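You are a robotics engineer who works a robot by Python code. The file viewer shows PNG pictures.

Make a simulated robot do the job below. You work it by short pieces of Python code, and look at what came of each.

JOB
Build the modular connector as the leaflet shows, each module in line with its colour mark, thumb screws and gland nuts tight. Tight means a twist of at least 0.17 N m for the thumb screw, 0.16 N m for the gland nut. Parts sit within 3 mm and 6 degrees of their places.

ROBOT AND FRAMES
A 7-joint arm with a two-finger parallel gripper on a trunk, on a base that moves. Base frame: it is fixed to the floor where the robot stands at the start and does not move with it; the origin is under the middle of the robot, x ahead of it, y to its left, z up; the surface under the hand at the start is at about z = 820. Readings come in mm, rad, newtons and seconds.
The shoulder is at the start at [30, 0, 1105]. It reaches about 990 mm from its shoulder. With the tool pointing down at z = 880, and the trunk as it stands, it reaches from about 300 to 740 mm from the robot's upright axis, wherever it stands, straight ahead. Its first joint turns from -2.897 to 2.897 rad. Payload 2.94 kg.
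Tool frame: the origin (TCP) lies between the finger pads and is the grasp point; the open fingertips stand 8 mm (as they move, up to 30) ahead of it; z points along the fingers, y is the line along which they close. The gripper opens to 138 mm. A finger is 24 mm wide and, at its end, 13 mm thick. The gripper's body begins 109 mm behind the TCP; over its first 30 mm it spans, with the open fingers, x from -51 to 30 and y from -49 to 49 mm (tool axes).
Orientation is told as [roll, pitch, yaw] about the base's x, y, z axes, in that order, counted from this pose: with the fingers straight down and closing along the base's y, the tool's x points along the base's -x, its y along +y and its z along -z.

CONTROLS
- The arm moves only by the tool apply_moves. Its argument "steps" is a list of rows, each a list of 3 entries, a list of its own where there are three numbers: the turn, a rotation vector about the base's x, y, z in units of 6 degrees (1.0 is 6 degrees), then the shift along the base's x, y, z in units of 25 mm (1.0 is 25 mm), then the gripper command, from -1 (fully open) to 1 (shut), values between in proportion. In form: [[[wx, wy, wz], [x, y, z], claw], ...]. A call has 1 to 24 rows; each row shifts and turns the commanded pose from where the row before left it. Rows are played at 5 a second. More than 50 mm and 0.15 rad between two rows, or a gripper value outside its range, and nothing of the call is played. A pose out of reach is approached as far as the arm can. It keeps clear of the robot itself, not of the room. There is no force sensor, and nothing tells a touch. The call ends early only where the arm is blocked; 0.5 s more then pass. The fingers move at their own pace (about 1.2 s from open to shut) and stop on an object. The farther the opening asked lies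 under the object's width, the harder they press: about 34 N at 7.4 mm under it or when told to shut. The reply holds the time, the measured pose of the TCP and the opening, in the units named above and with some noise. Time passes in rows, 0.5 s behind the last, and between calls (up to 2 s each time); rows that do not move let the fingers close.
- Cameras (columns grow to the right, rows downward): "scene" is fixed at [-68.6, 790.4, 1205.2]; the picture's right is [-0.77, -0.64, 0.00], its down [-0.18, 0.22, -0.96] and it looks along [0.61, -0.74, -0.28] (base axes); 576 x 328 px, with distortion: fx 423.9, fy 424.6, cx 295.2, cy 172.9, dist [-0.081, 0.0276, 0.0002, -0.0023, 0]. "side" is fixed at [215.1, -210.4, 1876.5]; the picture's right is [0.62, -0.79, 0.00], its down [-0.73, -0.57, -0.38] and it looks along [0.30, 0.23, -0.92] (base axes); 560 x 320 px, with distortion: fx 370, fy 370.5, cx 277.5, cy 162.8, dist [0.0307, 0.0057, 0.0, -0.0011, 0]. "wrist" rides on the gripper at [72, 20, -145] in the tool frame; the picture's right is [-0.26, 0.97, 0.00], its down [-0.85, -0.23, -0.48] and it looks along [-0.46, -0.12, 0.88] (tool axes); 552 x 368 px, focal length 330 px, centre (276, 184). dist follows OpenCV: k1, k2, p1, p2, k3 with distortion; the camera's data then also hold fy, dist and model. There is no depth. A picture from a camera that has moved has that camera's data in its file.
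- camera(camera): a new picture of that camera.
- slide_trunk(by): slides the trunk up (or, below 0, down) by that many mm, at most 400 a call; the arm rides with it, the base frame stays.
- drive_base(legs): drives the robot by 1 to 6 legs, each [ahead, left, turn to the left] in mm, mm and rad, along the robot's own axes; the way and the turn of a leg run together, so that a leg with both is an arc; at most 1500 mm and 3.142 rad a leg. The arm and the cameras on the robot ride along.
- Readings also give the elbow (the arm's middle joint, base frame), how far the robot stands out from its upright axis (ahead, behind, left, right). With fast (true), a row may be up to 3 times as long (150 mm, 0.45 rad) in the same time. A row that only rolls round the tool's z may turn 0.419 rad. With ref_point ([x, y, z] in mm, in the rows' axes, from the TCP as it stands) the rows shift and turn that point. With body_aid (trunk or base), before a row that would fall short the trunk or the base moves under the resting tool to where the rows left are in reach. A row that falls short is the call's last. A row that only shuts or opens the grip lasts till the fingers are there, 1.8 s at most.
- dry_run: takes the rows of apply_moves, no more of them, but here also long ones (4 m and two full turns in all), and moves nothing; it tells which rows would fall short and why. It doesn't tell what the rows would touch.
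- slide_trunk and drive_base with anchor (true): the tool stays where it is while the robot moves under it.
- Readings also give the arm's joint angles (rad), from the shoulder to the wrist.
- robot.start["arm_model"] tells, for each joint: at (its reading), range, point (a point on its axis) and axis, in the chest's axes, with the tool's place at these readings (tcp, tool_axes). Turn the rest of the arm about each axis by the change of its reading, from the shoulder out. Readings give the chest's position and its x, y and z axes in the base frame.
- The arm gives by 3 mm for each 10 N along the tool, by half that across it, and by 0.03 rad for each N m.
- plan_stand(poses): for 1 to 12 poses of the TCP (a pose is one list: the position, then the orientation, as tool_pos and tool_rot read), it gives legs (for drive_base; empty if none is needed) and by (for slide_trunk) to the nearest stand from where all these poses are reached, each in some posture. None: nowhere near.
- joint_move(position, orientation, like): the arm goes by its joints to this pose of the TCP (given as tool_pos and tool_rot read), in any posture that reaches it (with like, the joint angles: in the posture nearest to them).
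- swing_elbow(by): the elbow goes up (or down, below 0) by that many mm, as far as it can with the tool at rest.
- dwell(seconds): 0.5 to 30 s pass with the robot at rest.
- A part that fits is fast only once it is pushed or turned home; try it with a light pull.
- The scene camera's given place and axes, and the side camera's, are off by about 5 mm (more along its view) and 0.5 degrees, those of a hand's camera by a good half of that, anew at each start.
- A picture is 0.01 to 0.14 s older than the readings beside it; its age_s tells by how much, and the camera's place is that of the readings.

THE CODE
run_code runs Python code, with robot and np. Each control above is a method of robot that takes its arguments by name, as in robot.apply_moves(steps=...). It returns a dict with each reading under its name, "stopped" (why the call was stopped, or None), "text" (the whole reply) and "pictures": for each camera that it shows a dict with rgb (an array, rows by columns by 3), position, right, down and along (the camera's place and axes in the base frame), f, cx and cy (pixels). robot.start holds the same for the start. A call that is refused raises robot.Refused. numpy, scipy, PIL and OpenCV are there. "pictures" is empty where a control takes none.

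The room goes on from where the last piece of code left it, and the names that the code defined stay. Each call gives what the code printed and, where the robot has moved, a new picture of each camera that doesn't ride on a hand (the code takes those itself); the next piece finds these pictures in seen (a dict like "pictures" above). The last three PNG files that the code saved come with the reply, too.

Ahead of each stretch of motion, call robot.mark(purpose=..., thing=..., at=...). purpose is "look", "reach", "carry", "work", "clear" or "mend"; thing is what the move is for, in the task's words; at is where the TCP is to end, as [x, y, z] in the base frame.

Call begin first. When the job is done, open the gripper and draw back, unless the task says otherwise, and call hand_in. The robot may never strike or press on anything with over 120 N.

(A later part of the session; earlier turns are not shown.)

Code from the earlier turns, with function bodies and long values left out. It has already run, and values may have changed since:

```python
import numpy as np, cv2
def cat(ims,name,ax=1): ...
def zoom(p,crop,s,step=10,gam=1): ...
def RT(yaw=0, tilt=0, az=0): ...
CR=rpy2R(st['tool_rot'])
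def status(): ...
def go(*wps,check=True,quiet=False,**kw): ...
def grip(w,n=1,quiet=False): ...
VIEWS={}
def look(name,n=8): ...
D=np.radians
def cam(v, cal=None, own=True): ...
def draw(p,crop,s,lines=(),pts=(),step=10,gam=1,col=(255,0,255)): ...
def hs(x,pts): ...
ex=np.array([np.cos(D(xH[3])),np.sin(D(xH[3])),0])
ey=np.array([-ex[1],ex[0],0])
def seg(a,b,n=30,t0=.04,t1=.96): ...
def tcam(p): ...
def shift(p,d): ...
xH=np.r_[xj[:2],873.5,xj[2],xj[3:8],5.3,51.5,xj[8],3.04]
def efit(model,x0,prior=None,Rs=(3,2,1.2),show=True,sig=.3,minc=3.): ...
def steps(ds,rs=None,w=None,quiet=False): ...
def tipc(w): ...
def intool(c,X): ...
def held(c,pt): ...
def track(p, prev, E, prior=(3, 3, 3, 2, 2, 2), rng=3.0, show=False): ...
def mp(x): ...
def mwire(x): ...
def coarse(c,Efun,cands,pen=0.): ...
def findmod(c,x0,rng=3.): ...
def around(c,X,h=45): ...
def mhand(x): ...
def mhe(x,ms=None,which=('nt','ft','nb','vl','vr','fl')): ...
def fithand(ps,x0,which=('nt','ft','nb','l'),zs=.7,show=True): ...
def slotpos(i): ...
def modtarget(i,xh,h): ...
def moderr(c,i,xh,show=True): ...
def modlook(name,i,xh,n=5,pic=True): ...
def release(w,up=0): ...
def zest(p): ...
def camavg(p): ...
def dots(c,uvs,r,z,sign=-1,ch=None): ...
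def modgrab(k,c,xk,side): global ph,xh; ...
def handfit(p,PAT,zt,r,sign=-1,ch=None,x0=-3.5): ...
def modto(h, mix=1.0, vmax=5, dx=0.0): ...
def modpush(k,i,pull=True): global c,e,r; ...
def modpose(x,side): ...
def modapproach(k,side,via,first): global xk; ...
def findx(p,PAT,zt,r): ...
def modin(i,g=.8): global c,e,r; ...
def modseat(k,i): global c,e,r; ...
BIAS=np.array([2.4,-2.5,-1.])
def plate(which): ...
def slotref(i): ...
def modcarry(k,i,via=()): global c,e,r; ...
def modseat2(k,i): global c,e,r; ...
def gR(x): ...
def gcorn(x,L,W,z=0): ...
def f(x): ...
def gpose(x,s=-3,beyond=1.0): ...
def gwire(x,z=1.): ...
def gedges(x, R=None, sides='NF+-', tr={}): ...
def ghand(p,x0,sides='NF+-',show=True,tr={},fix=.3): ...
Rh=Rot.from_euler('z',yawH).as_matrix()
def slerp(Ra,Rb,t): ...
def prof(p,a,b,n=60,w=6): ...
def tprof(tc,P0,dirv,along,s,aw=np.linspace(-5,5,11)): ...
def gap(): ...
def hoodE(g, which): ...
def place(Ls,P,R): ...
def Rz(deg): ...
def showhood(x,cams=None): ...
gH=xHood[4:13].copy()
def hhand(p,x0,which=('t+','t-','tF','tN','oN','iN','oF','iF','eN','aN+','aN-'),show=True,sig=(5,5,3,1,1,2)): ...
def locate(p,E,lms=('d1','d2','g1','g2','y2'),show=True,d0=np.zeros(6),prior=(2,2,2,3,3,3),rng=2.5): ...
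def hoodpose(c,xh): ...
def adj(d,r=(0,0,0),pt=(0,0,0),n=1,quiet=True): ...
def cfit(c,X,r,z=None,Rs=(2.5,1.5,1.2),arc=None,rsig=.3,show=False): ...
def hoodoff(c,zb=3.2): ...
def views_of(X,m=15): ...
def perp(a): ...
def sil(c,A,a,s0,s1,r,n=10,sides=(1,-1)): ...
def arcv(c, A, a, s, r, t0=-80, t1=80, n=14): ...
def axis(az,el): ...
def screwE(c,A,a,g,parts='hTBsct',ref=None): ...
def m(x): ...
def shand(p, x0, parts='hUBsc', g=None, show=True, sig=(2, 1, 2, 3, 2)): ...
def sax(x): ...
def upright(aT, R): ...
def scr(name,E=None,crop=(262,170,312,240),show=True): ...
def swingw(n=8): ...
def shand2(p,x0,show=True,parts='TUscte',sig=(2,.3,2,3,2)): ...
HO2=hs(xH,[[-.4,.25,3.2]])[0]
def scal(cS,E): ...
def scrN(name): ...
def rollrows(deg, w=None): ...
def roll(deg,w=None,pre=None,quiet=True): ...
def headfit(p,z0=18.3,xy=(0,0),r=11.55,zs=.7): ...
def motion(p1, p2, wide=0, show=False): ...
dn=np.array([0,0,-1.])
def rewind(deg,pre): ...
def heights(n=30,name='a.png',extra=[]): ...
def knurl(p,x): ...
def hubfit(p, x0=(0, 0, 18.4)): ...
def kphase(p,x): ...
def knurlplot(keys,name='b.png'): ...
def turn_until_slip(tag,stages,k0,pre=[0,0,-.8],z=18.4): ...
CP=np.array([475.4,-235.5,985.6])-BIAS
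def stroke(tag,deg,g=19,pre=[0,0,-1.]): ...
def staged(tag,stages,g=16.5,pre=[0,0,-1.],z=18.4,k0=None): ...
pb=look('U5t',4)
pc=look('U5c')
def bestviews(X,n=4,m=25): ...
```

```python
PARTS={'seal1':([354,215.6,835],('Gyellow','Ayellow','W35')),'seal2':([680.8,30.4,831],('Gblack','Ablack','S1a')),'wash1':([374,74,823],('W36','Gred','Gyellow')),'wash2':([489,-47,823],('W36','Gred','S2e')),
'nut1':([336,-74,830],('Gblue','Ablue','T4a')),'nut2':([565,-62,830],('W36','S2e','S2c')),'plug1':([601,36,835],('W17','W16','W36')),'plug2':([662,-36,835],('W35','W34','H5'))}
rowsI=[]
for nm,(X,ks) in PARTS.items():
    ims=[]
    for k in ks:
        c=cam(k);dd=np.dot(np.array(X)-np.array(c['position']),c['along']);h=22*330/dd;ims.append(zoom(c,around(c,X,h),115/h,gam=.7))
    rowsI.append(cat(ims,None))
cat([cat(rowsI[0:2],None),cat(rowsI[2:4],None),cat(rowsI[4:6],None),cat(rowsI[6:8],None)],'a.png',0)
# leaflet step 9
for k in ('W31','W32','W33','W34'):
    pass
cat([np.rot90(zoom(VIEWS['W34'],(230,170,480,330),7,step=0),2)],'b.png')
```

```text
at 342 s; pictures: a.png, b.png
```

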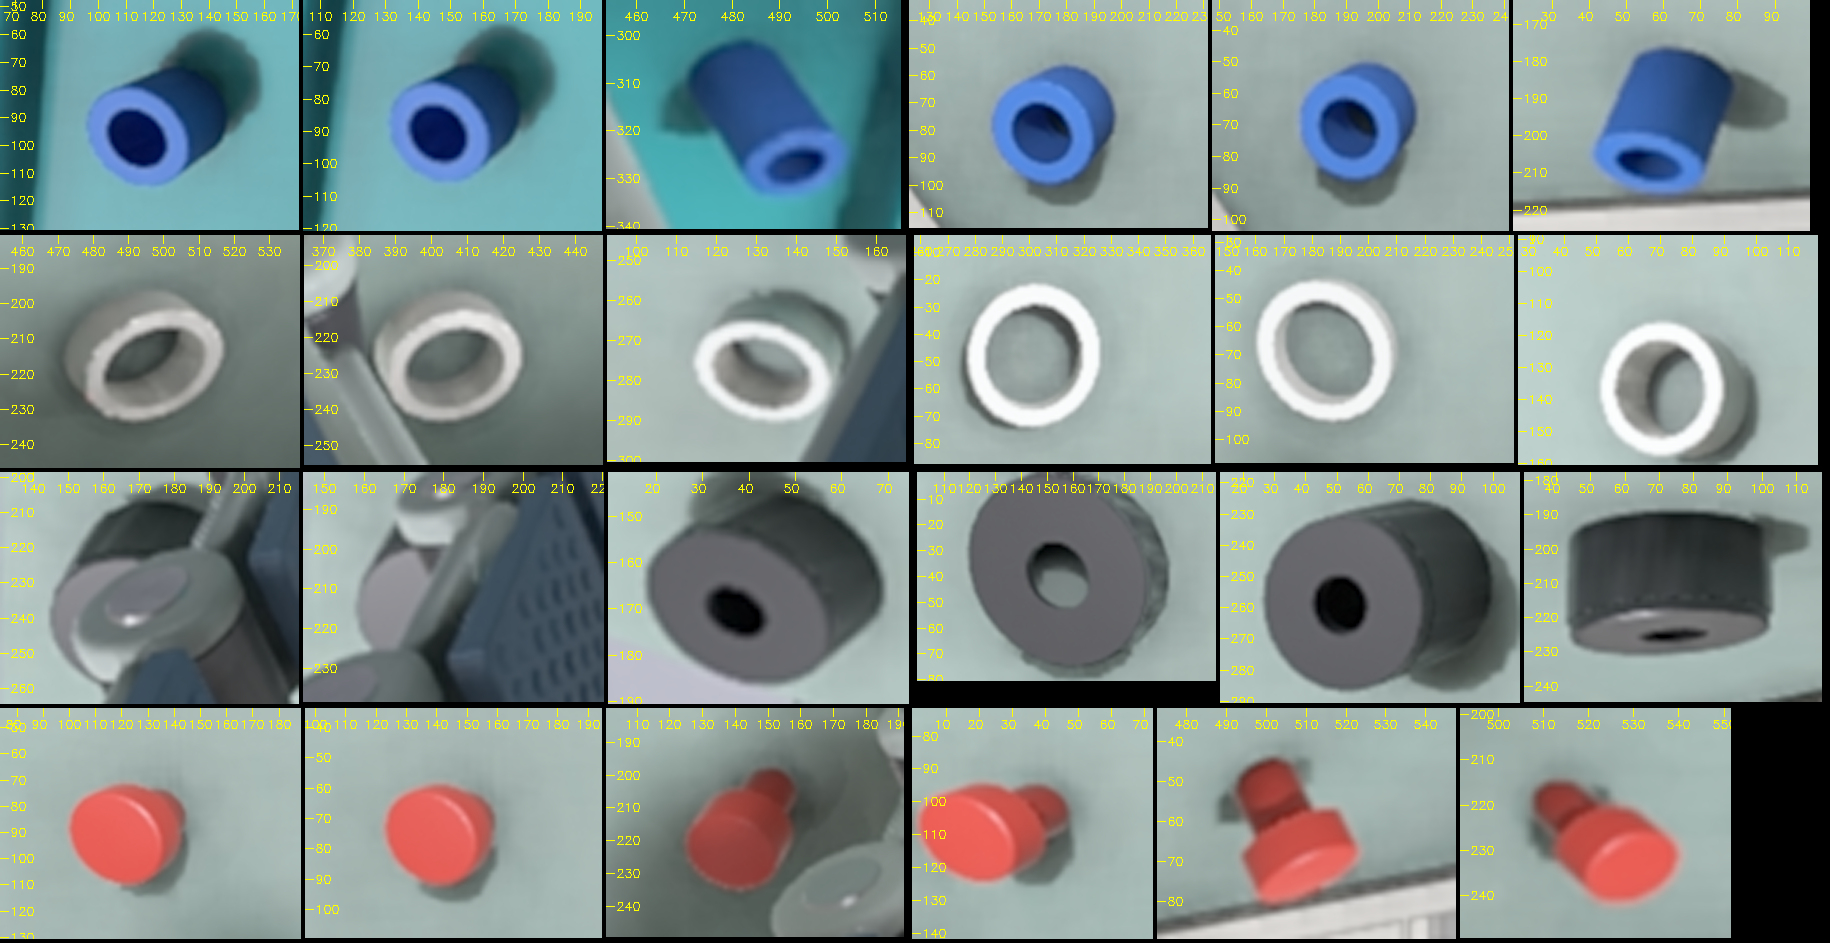

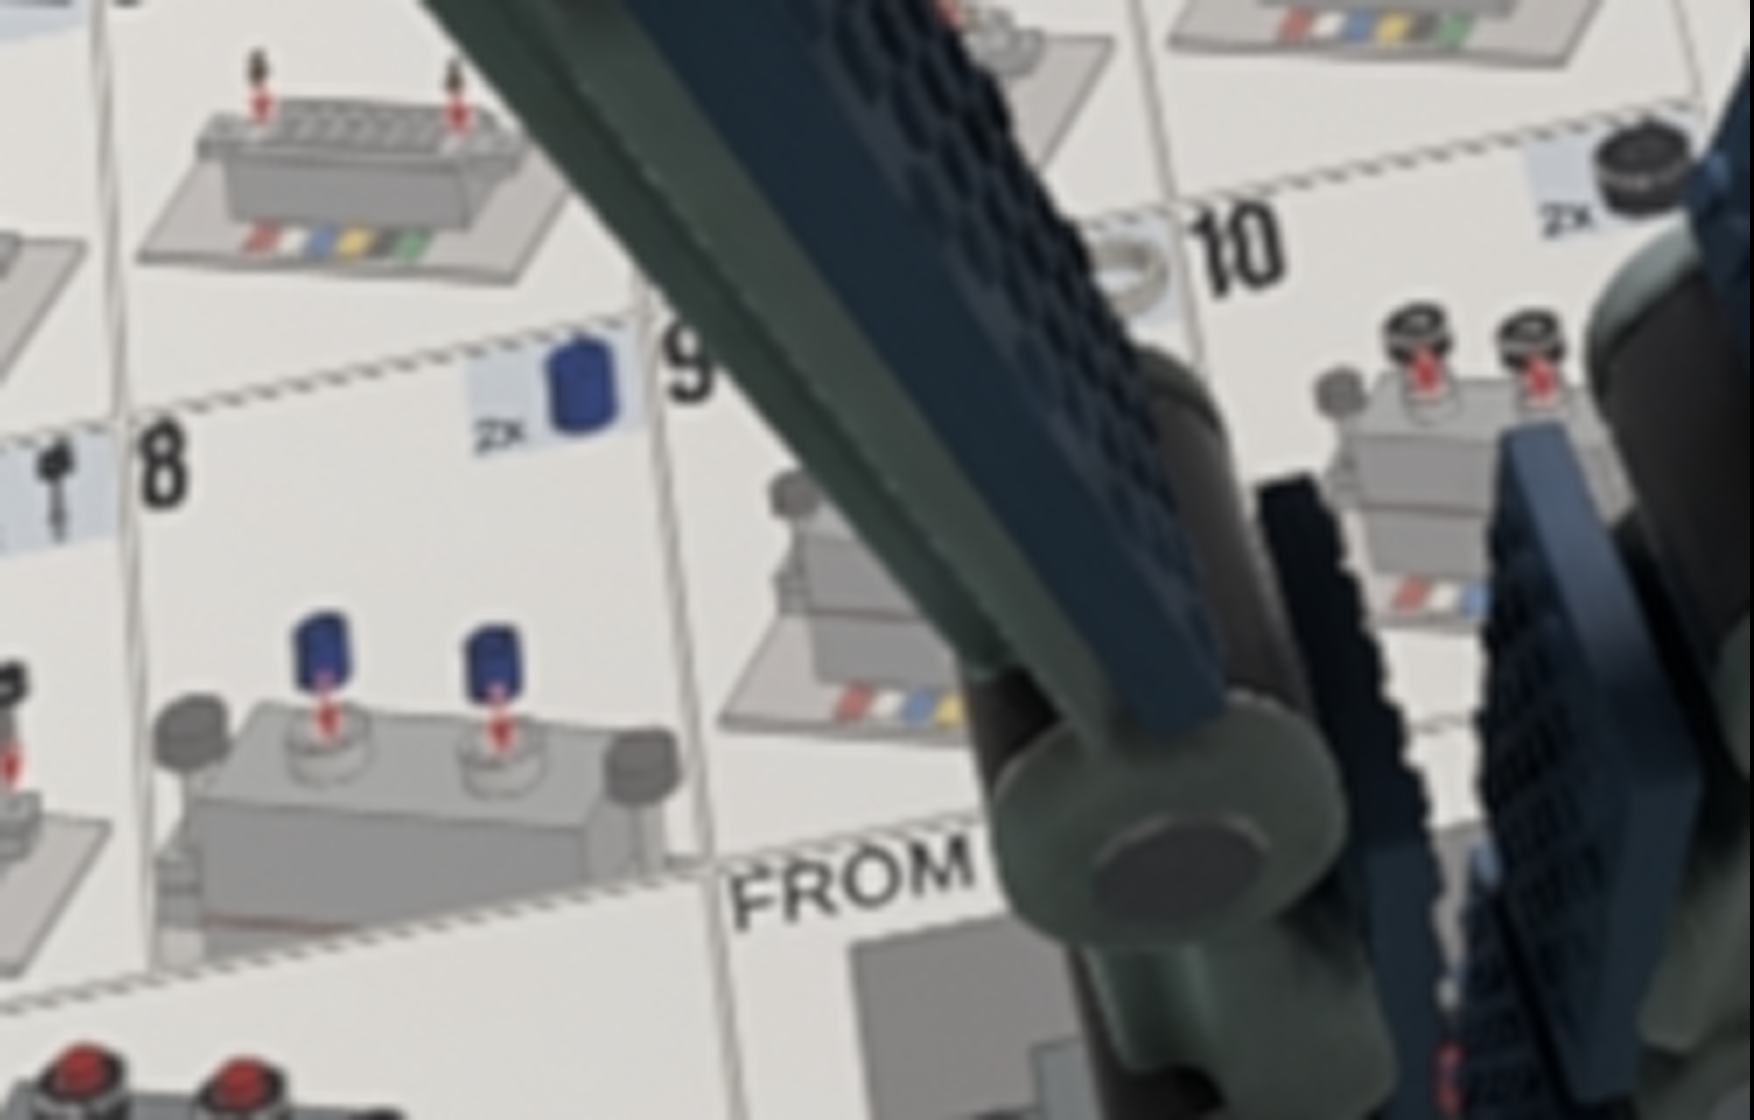

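```python
def ringE(c,A,a,ro,ri,h,parts='oib'):
    # A: centre of the top face, a: axis pointing down the part
    u,v=perp(np.array(a,float));t=np.linspace(0,2*np.pi,41)[:,None];o=[]
    if 'o' in parts: o.append(A+ro*(np.cos(t)*u+np.sin(t)*v))
    if 'i' in parts and ri: o.append(A+ri*(np.cos(t)*u+np.sin(t)*v))
    if 'b' in parts: o.append(arcv(c,A,a,h,ro,-70,70,16))
    if 's' in parts: o+=sil(c,A,a,0,h,ro,8)
    return o
def partfit(ks,x1,floor,parts='oib',hfix=None):
    cs=[cam(k) for k in ks];x1=np.r_[x1,np.zeros(6*len(ks))]
    def m(x):
        o=[]
        for i,c in enumerate(cs):
            c=shift(c,x[6+6*i:12+6*i]);o+=[(c,L) for L in ringE(c,x[:3],dn,x[3],x[4],x[5],parts)]
        return o
    x1=x1.copy()
    for i,c in enumerate(cs):
        g=[np.array([a,b]) for a in np.arange(-4,4.1,.5) for b in np.arange(-4,4.1,.5)]
        d=coarse(c,lambda d:ringE(c,x1[:3]+[d[0],d[1],0],dn,x1[3],x1[4],x1[5],parts),g);x1[6+6*i:8+6*i]=-d
    mean=-x1[6:].reshape(-1,6)[:,:2].mean(0);x1[:2]+=mean
    for i in range(len(cs)): x1[6+6*i:8+6*i]+=mean
    pr=np.r_[x1[:6],np.zeros(6*len(ks))]
    x=efit(m,x1,lambda x:np.r_[(x-pr)/np.r_[5,5,5,2,2,5,[1,1,1,2,2,2]*len(ks)],([(x[2]-x[5]-floor)/.5] if floor else [])],Rs=(2.5,1.5,1.2),show=False)
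    print(x[:6].round(2),'rms',round(efit.rms,2))
    ims=[]
    for i,c in enumerate(cs):
        c=shift(c,x[6+6*i:12+6*i]);X=x[:3]+dn*x[5]/2;dd=np.dot(X-np.array(c['position']),c['along']);h=22*330/dd
        ims.append(draw(c,around(c,X,h),115/h,lines=ringE(c,x[:3],dn,x[3],x[4],x[5],parts),gam=.7))
    return x[:6],cat(ims,None)
PF={};im={}
for nm,ks,x1,fl,pt in (('seal1',('Gyellow','Ayellow','W35'),[354,215.6,845,8.7,5,20.5],824.5,'oib'),('seal2',('Gblack','Ablack','S1a'),[680.8,30.4,841,8.7,5,20.5],820.5,'oib'),
   ('wash1',('W36','Gred','Gyellow'),[374,74,828.5,12.5,9.3,8],820.5,'oib'),('wash2',('W36','Gred','S2e'),[489,-47,828.5,12.5,9.3,8],820.5,'oib'),
   ('nut1',('T4a','W23','T3_1'),[336,-74.3,838.5,17,5.5,18],820.5,'oib'),('nut2',('W36','S2e','S2c'),[564.8,-62,838.5,17,5.5,18],820.5,'oib'),
   ('plug1',('W17','W16','W36'),[601,36,846,8.5,0,8],None,'ob'),('plug2',('W35','W34','H5'),[662,-38,846,8.5,0,8],None,'ob')):
    print(nm,end=' ');PF[nm],im[nm]=partfit(ks,np.array(x1,float),fl,pt)
v=list(im.values());cat([cat(v[0:2],None),cat(v[2:4],None),cat(v[4:6],None),cat(v[6:8],None)],'a.png',0)
```

```text
seal1 [354.68 214.93 845.83   8.93   5.21  21.3 ] rms 0.28
seal2 [681.59  30.48 841.63   8.92   5.29  21.09] rms 0.28
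wash1 [376.14  73.37 827.61  12.39   9.09   7.12] rms 0.29
wash2 [492.79 -45.48 827.68  12.54   9.25   7.17] rms 0.7
nut1 [336.55 -75.55 839.86  15.93   5.1   19.45] rms 0.33
nut2 [565.02 -61.72 839.85  15.96   5.32  19.44] rms 0.42
plug1 [603.14  36.09 844.17   8.26  -0.     8.81] rms 0.35
plug2 [664.86 -37.12 842.77   8.31  -0.     8.53] rms 0.32
at 342 s; pictures: a.png
```

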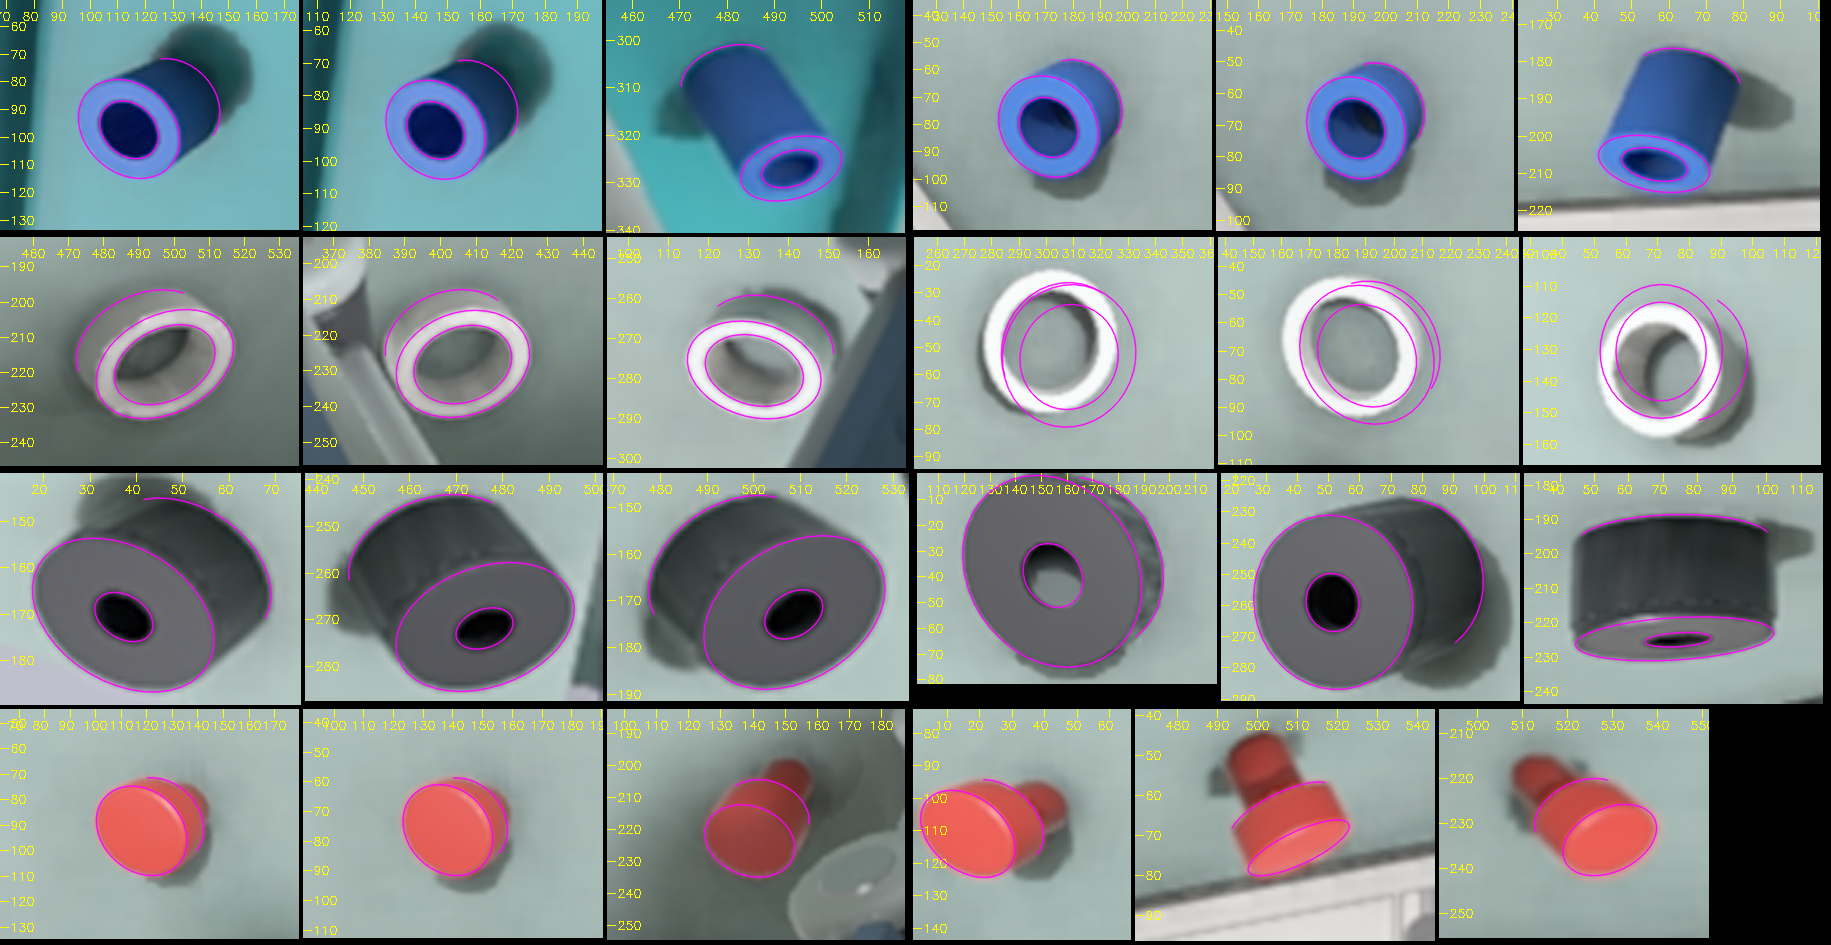

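```python
PF['wash2'][:2]=[490,-47.3]
def rfit(c,x0,ro,ri,h,parts='oib',zs=.7,rng=4.,masks=None,show=False,a=None):
    a=dn if a is None else a;x0=np.array(x0,float)
    def E(x):
        o=ringE(c,x,a,ro,ri,h,parts)
        return o if masks is None else masks(o)
    u,v=perp(np.array(a,float))
    x=coarse(c,E,[x0+i*u+j*v for i in np.arange(-rng,rng+.1,.5) for j in np.arange(-rng,rng+.1,.5)])
    return efit(lambda x:[(c,L) for L in E(x)],x,lambda x:np.r_[(x-x0)/9,(x-x0)@a/zs],Rs=(1.5,1.2),show=show)
def approach(nm,thing,yaw,opn,depth,via,hover=12,wmax=.145):
    f=PF[nm];R=RT(D(yaw));P=np.r_[f[:2],f[2]-depth+tipc(2*f[3])]-BIAS
    robot.mark(purpose='reach',thing=thing,at=[float(v) for v in P])
    pre=P+[0,0,depth+hover];ws=[]
    for v,t in via: ws.append((np.array(v,float),slerp(CR,R,t),opn))
    go(*ws,(pre+[0,0,22],R,opn),(pre,R,opn),settle=1,wmax=wmax)
    p=look(nm+'A');c=camavg(p);x=rfit(c,f[:3],f[3],f[4],f[5],'oib' if f[4] else 'ob',show=True)
    print('in tool',intool(c,x).round(2))
    cat([draw(c,(170,60,380,230),4,lines=ringE(c,x,dn,f[3],f[4],f[5]),gam=.7)],'a.png')
    return intool(c,x)
xt=approach('seal2','seal',15,32,6,[(CP+[0,3,28],.06),([660,-70,975],.7)])
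```

```text
t 345.0 cmd [679.2  33.  885.6] read [680.5, 33.1, 884.1] cam-cmd [ 2.57 -1.6  -1.22] rot err mrad [-1.4 -1.4  7.5] w 32.7 q [-0.527, 1.384, -1.367, 0.925, -1.843, -1.522, 2.505]
x [681.44  28.78 842.42] n 98 rms 0.27 bad edges []
in tool [ 0.65 -2.74 41.96]
at 345 s; pictures: scene, side, a.png
```

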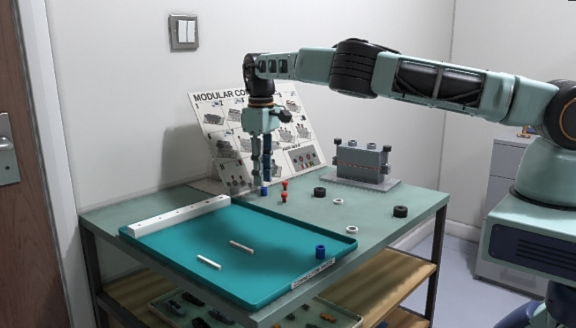

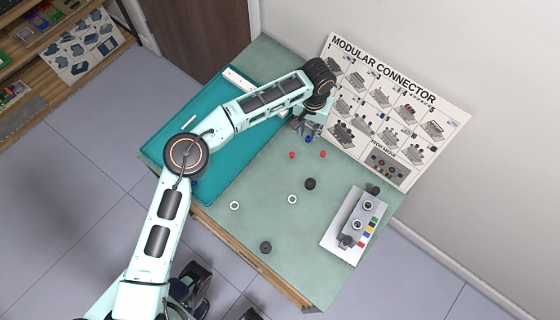

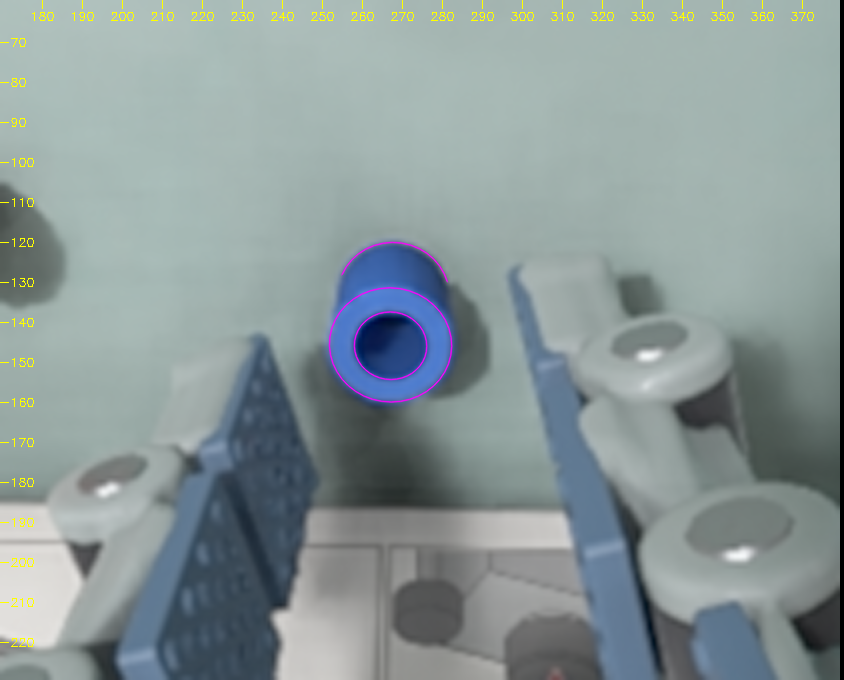

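```python
def take(nm,xt,depth,g,opn=None):
    f=PF[nm];zt=tipc(2*f[3])-depth
    d=CR@np.array([xt[0],xt[1],xt[2]-zt])
    go((CP+d*[1,1,.5],CR,None),(CP+d,CR,opn),vmax=12,quiet=True)
    grip(g)
    return inhand(nm,nm+'G',zt)
def inhand(nm,name,zt,show=True):
    f=PF[nm];p=look(name);tc=tcam(p);up=np.array([0,0,1.])
    def E(x):
        a=np.array([x[3],x[4],1.]);a/=np.linalg.norm(a);t=D(np.linspace(-50,50,14))[:,None];u=np.cross([0,1.,0],a);u/=np.linalg.norm(u);v=np.cross(a,u)
        o=[x[:3]+f[3]*(np.cos(t+.15)*u+np.sin(t+.15)*v),x[:3]-f[3]*(np.cos(t)*u+np.sin(t)*v),x[:3]+a*f[5]+f[3]*(np.cos(t+.25)*u+np.sin(t+.25)*v)]
        if f[4]: o.append(x[:3]+f[4]*(np.cos(t*3.5)*u+np.sin(t*3.5)*v))
        return o
    x0=np.array([0,0,zt,0,0.]);x=coarse(tc,E,[x0+[i,j,0,0,0] for i in np.arange(-4,4.1,.5) for j in (-.5,0,.5)])
    x=efit(lambda x:[(tc,L) for L in E(x)],x,lambda x:(x-x0)/[9,.15,1.2,.03,.02],Rs=(1.5,1.2),show=False);print('in hand',x.round(3),'rms',round(efit.rms,2))
    if show: cat([draw(tc,(225,105,320,200),7,lines=E(x),gam=.7),zoom(p,(225,105,320,200),7,gam=.7)],'a.png')
    return x
xh_=take('seal2',xt+[0,0,.4],6,12,28)
```

```text
t 347.2 cmd [679.3  30.2 868.3] read [679.8, 29.2, 868.0] cam-cmd [ 0.76 -1.2  -1.53] rot err mrad [-1.4 -0.5  7.4] w 18.6 q [-0.532, 1.403, -1.354, 0.946, -1.834, -1.496, 2.489]
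in hand [-0.417  0.242 23.575 -0.021  0.026] rms 0.32
at 347 s; pictures: scene, side, a.png
```

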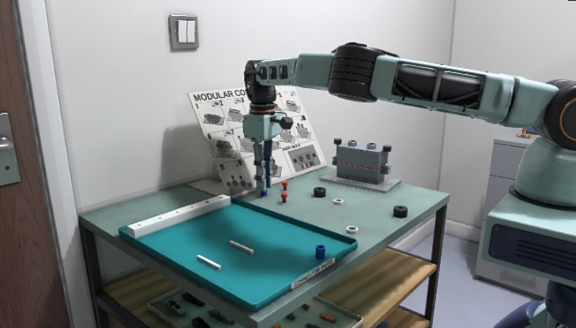

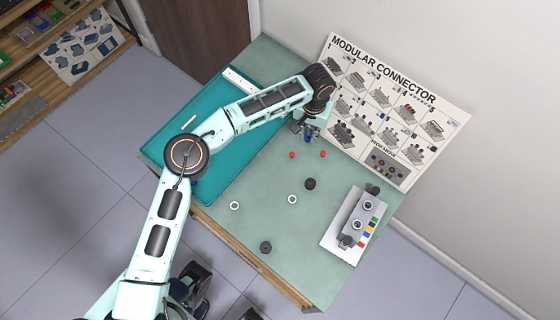

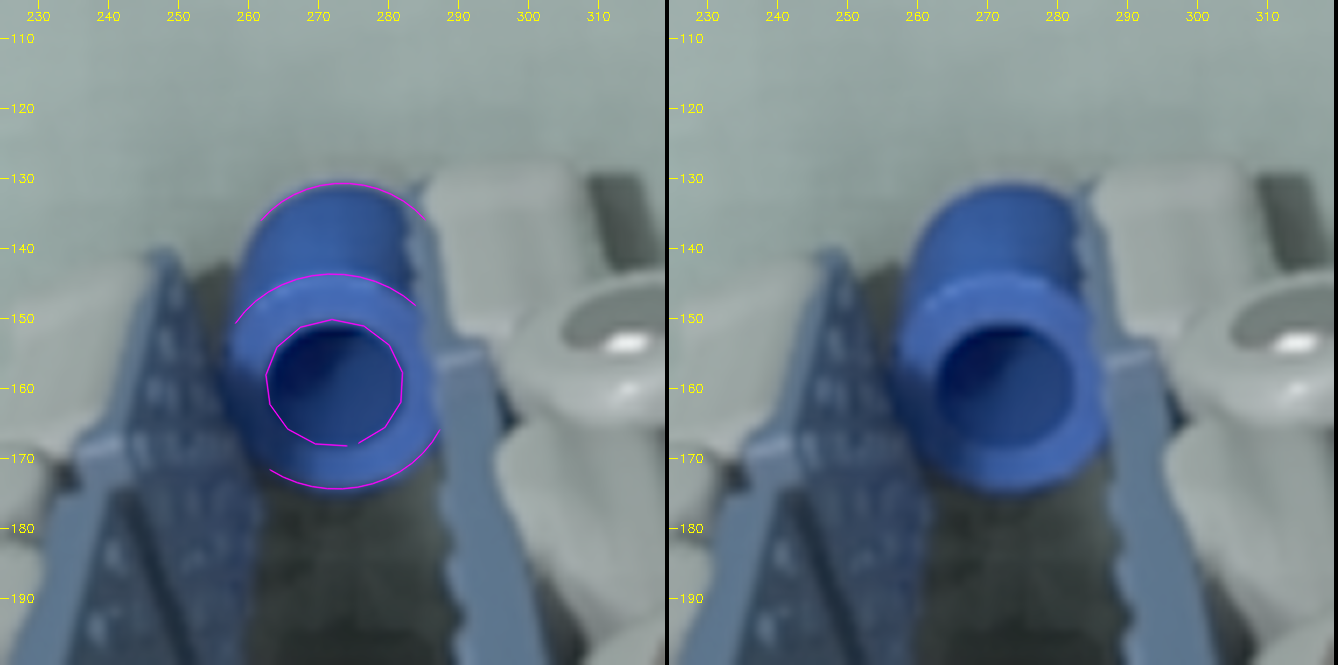

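```python
ZG=873.5+3.2+gH[2]+gH[6]
GL={'F':np.r_[hs(xH,[[30-.4,.1,0]])[0][:2],ZG],'N':np.r_[hs(xH,[[-30-.4,.35,0]])[0][:2],ZG]}
print(GL)
def carry(nm,thing,xh_,tgt,yaw,hover,via,g,wmax=.145):
    f=PF[nm];R=RT(D(yaw));bT=xh_[:3]+np.array([xh_[3],xh_[4],1.])*f[5]
    P=np.array(tgt)-R@bT-BIAS
    robot.mark(purpose='carry',thing=thing,at=[float(v) for v in P])
    pre=P+[0,0,hover];ws=[(np.array(v,float),slerp(CR,R,t),g) for v,t in via]
    back=np.array(via[-1][0],float)-pre;back[2]=0;back/=np.linalg.norm(back)
    go(*ws,(pre+back*28+[0,0,14],R,g),(pre,R,g),settle=1,wmax=wmax)
    return bT
xh_[3:]=0;xh_[:3]=[-.7,.15,24.3]
bT=carry('seal2','seal',xh_,GL['F'],5.7,7,[(CP+[-8,-8,60],.2),([620,-110,990],.8)],12)
p=look('K0');c=cam(p)
ET=place(hoodE(gH,['t+','t-','tN','oN','iN','oF','iF']),HO2,Rh)
cat([draw(c,(170,0,380,230),4.3,lines=ET+[held(c,np.zeros(3))+L_@c['tR'].T for L_ in ringE(tcam(p),xh_[:3],np.array([0,0,1.]),8.92,5.25,21.2)],gam=.7),zoom(p,(230,90,320,200),9,gam=.7)],'a.png')
```

```text
{'F': array([ 573.72103549, -230.82392671,  938.36764685]), 'N': array([ 513.99369568, -236.54296326,  938.36764685])}
t 349.6 cmd [ 570.6 -228.5  991.8] read [575.0, -230.0, 989.1] cam-cmd [ 4.79 -1.43 -2.13] rot err mrad [ 6.9 -0.2  4.7] w 18.6 q [-0.281, 1.196, -1.494, 1.262, -1.946, -1.618, 2.066]
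at 350 s; pictures: scene, side, a.png
```

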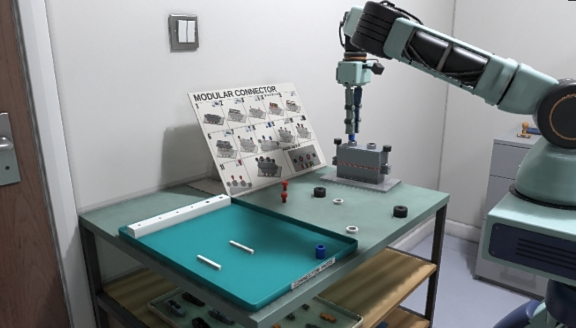

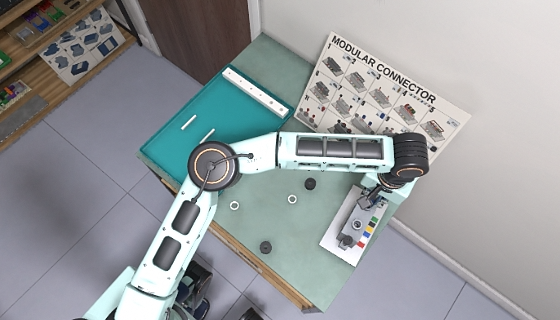

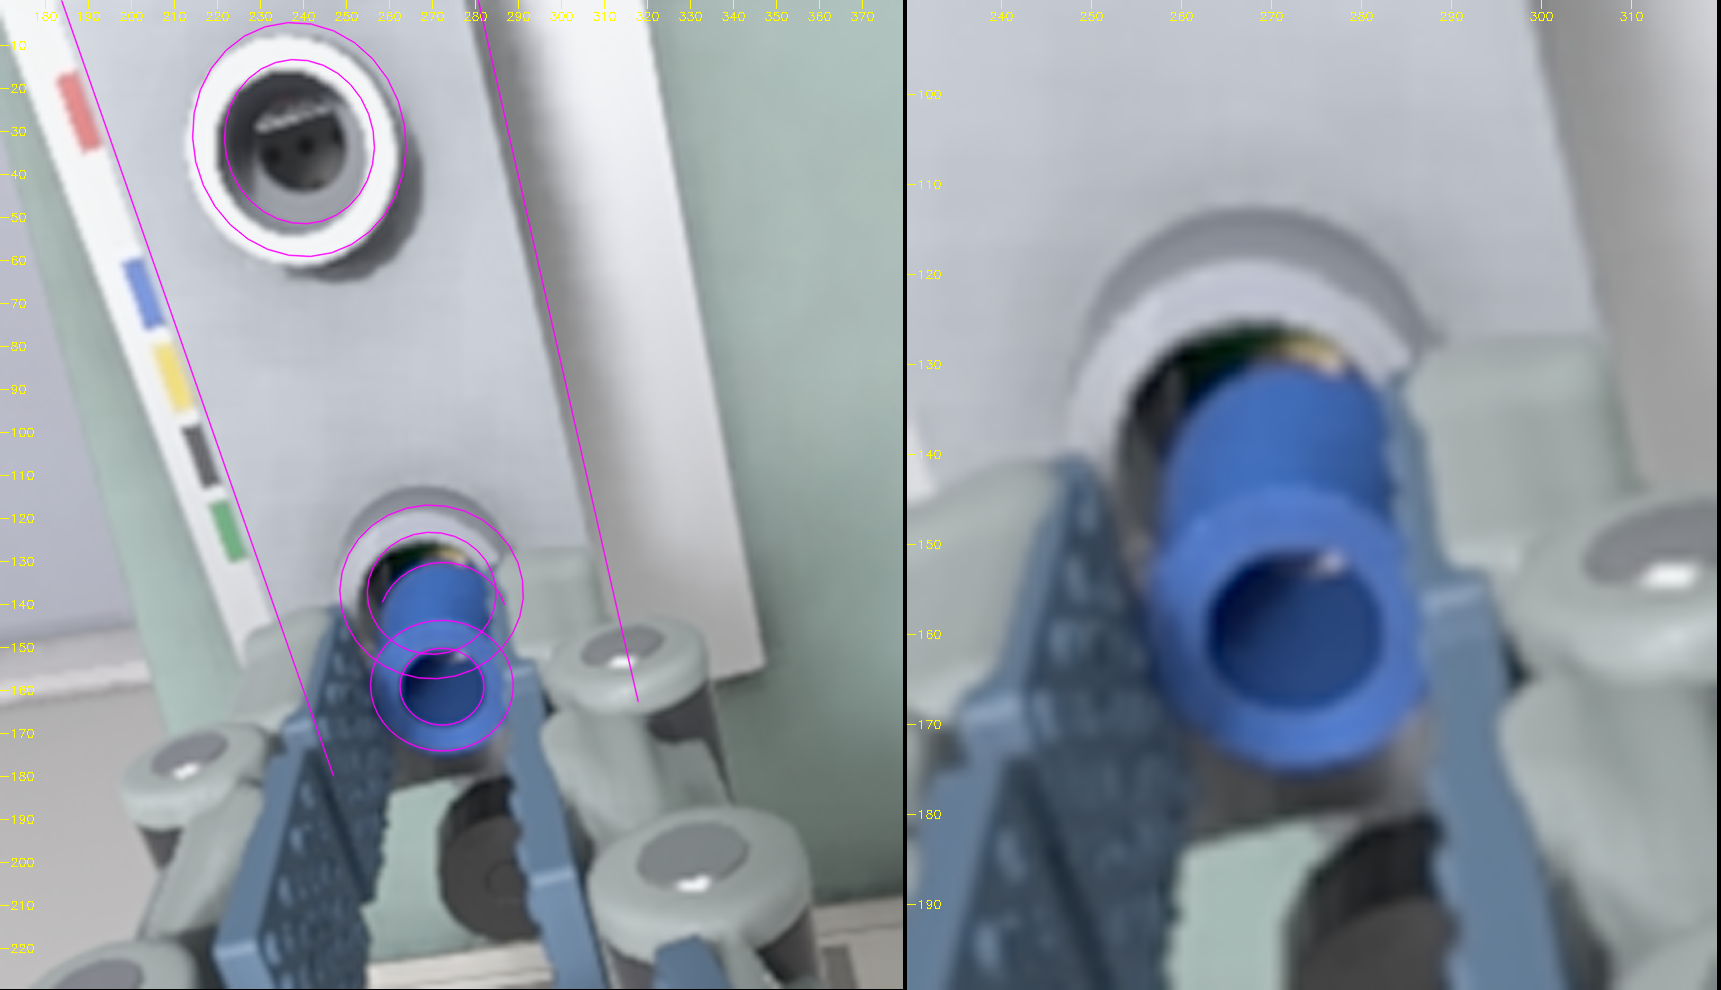

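```python
HOc=np.r_[(GL['F'][:2]+GL['N'][:2])/2,876.7];Rhc=Rz(np.degrees(np.arctan2(*(GL['F']-GL['N'])[1::-1])))
def arcH(xx,z,r,a0,a1,n=14):
    t=D(np.linspace(a0,a1,n));return np.stack([xx+r*np.cos(t),r*np.sin(t),np.full(n,z)],1)
Hh=gH[2];Zg=gH[2]+gH[6]
def EsealF(): return place([arcH(-30,Zg,12.94,0,360,40),arcH(-30,Zg,9.1,0,360,30),seg([-30,25.15,Hh],[15,25.15,Hh],22),seg([-30,-25.15,Hh],[20,-25.15,Hh],22),arcH(30,Zg,9.1,150,250),arcH(30,Zg,12.94,150,230),arcH(30,Hh,12.94,135,205)],HOc,Rhc)
def relpose(p,E,xh_,nm,tgt,fitseal=True):
    c=track(p,None,E,prior=(3,3,2,4,4,4))
    f=PF[nm];b=xh_[:3]+np.array([xh_[3],xh_[4],1.])*f[5];B=held(c,b)
    off=(B-tgt);print('bottom - target (housing axes)',(off@Rh).round(2),'tilt',((c['tR']@np.array([xh_[3],xh_[4],1.]))@Rh)[:2].round(3),'true-cmd',(c['tp']-CP).round(2),'rms',round(c['rms'],2))
    return c,off
x=inhand('seal2','K0',24.5,show=False);p=VIEWS['K0']
c,off=relpose(p,EsealF(),x,'seal2',GL['F']);print([round(float(np.median(r)),2) for r in efit.res if len(r)],c['d'].round(1))
c,off=relpose(p,EsealF(),xh_,'seal2',GL['F'])
cat([draw(c,(170,0,380,230),4.3,lines=EsealF(),gam=.7)],'a.png')
```

```text
in hand [-0.331  0.3   23.154  0.003  0.016] rms 0.34
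bottom - target (housing axes) [1.06 3.03 8.02] tilt [-0.007  0.024] true-cmd [ 3.86 -0.15 -1.13] rms 0.3
[0.3, -0.36, -0.12, 0.07, 0.11, -0.09, 0.18] [-0.9  1.3  1.   0.7  5.6 -2.7]
bottom - target (housing axes) [1.47 2.56 6.87] tilt [-0.005  0.008] true-cmd [ 3.86 -0.15 -1.13] rms 0.3
at 350 s; pictures: a.png
```

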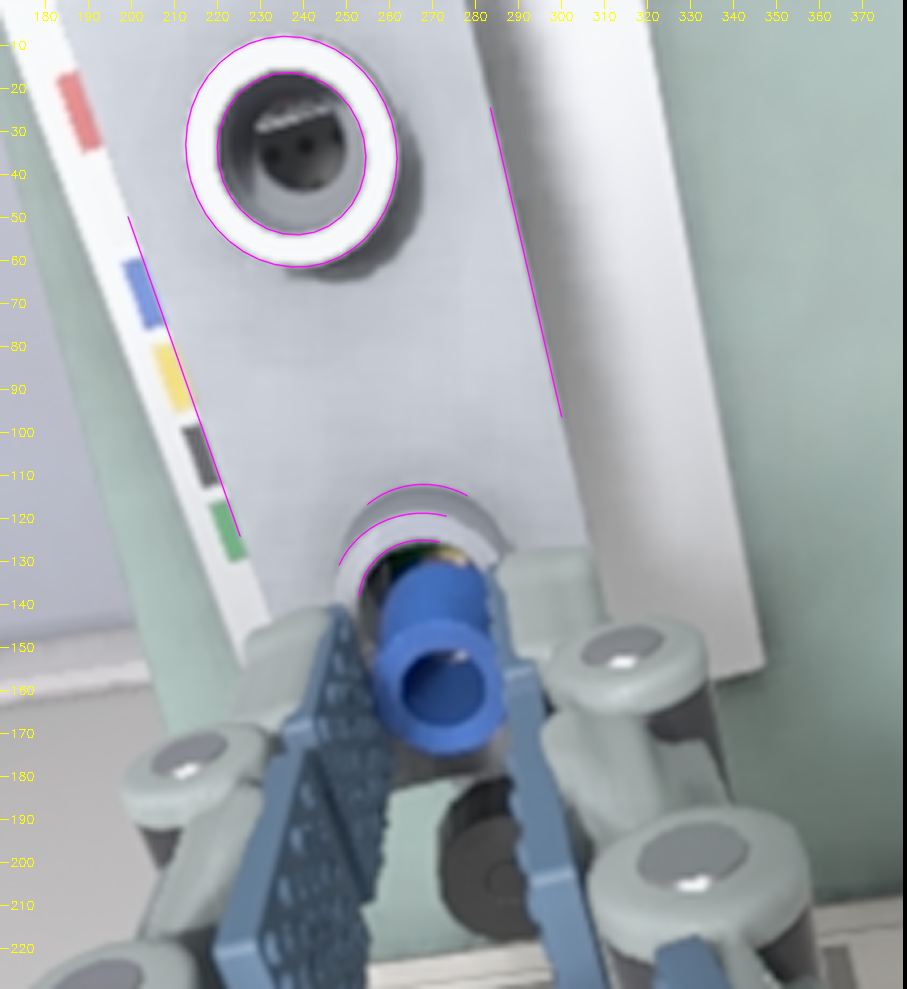

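```python
xs_=(x+xh_)/2
adj(-1.25*ex-2.8*ey+[0,0,-5.7],(-.4,0,0),n=3,pt=[0,0,45])
def chk(name,nm,xs_,E,tgt,crop=(235,100,315,190)):
    p=look(name);c,off=relpose(p,E,xs_,nm,tgt)
    cat([zoom(p,crop,9,gam=.7),draw(c,crop,9,lines=E,gam=.7)],'a.png');return c,off
c,off=chk('K1','seal2',xs_,EsealF()[:4]+EsealF()[5:],GL['F'])
```

```text
bottom - target (housing axes) [-1.28 -0.71  2.86] tilt [-0.009  0.002] true-cmd [ 2.7  -0.66 -0.01] rms 0.32
at 351 s; pictures: scene, side, a.png
```

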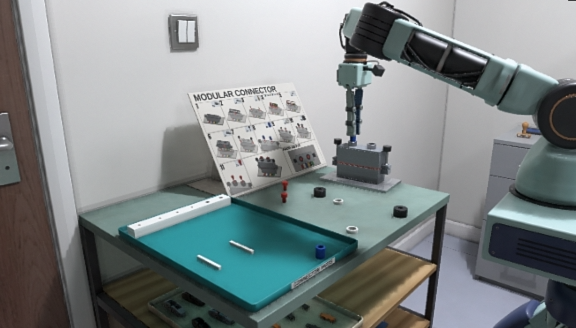

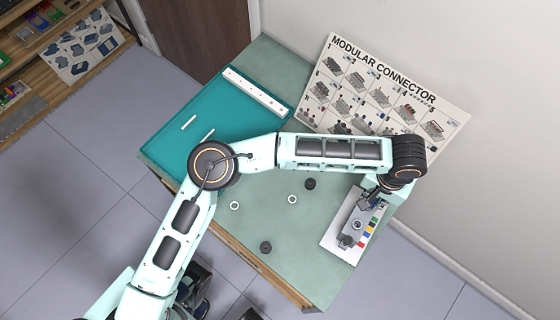

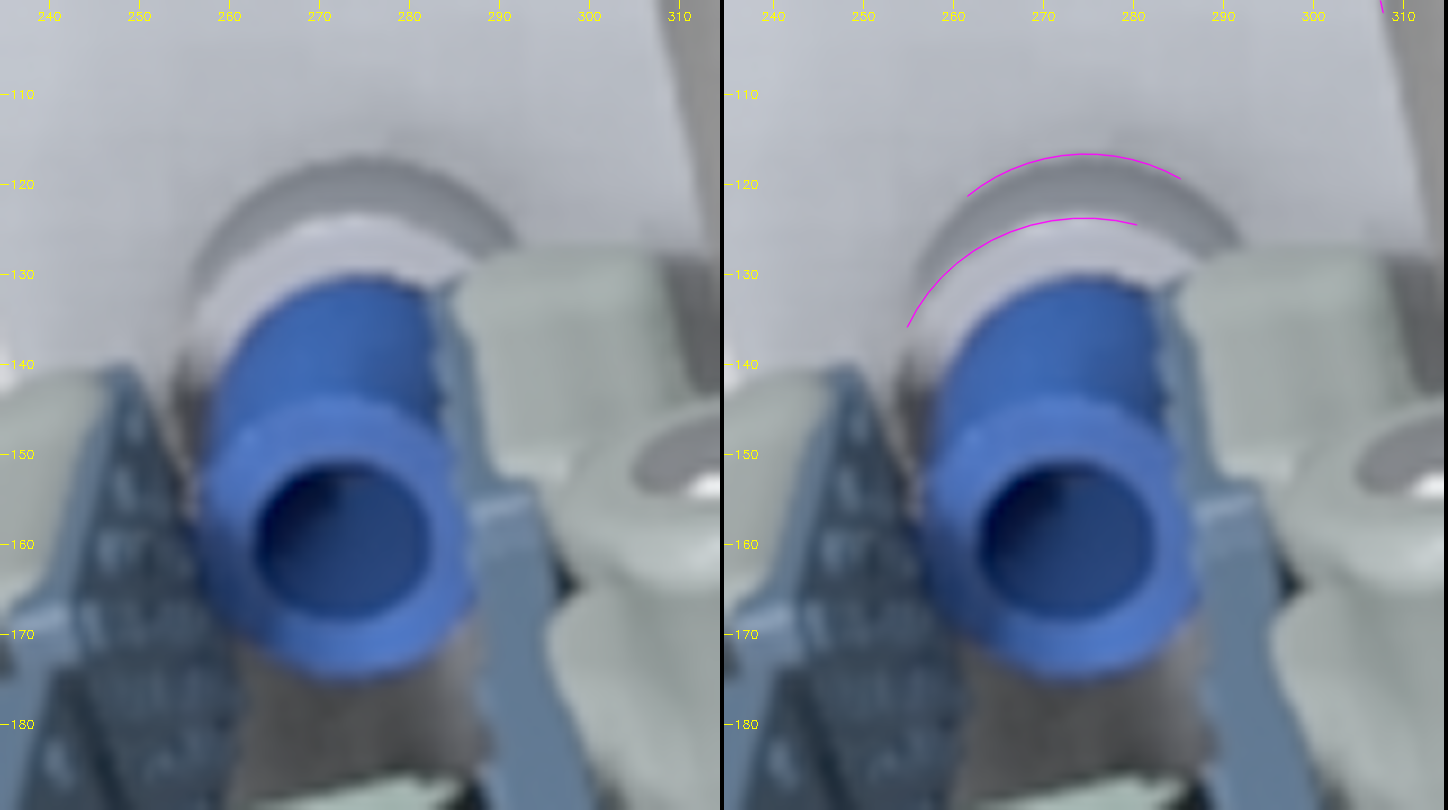

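```python
steps([1.25*ex+0.7*ey+[0,0,-1.9]],quiet=True)
EsF=EsealF()[:4]+EsealF()[5:]
c,off=chk('K2','seal2',xs_,EsF,GL['F'])
```

```text
bottom - target (housing axes) [-0.41 -0.11  1.79] tilt [-0.008  0.001] true-cmd [ 2.31 -0.77  0.82] rms 0.32
at 351 s; pictures: scene, side, a.png
```

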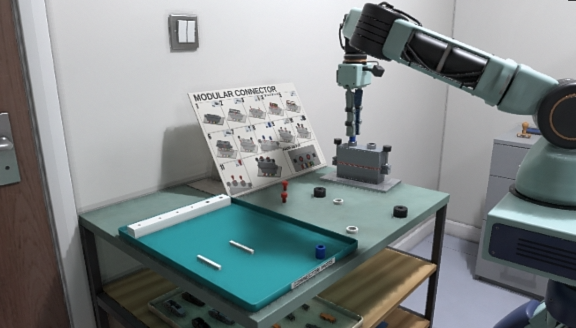

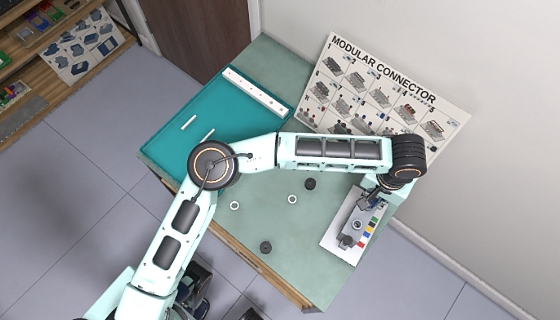

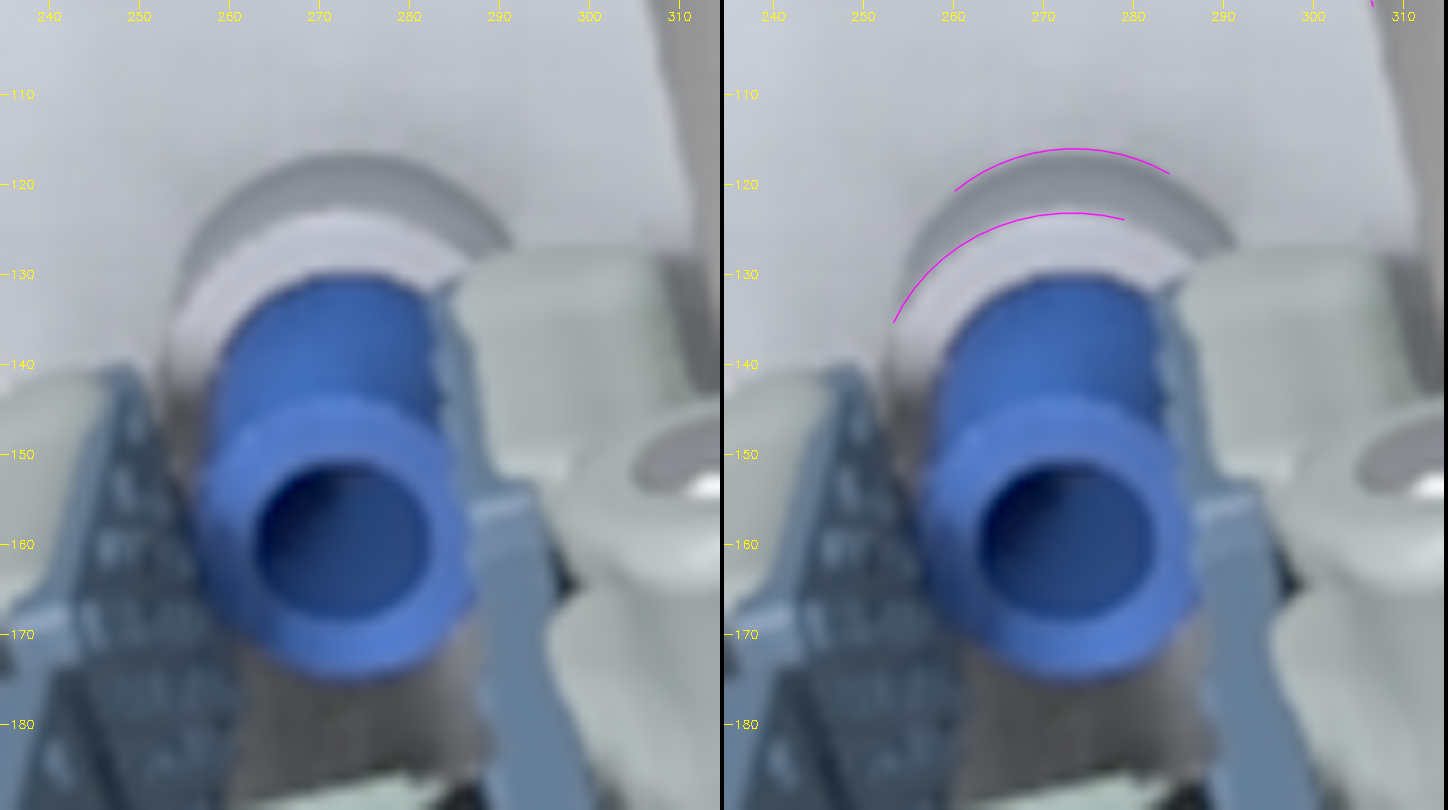

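```python
steps([0.35*ex+0.1*ey+[0,0,-1.2],[0,0,-1.5],[0,0,-1.5]],quiet=True)
c,off=chk('K3','seal2',xs_,EsF,GL['F']);x=inhand('seal2','K3b',24,show=False);status()
```

```text
bottom - target (housing axes) [-0.45  0.07 -2.18] tilt [-0.01 -0.  ] true-cmd [ 2.   -0.64  1.05] rms 0.31
in hand [-0.916  0.104 24.58  -0.046 -0.005] rms 0.26
t 351.9 cmd [ 571.2 -230.2  980. ] read [573.3, -230.8, 980.4] cam-cmd [ 2.66 -2.45 -0.27] rot err mrad [-2.3  1.8  4.3] w 18.6 q [-0.29, 1.211, -1.491, 1.279, -1.944, -1.595, 2.061]
at 352 s; pictures: scene, side, a.png
```

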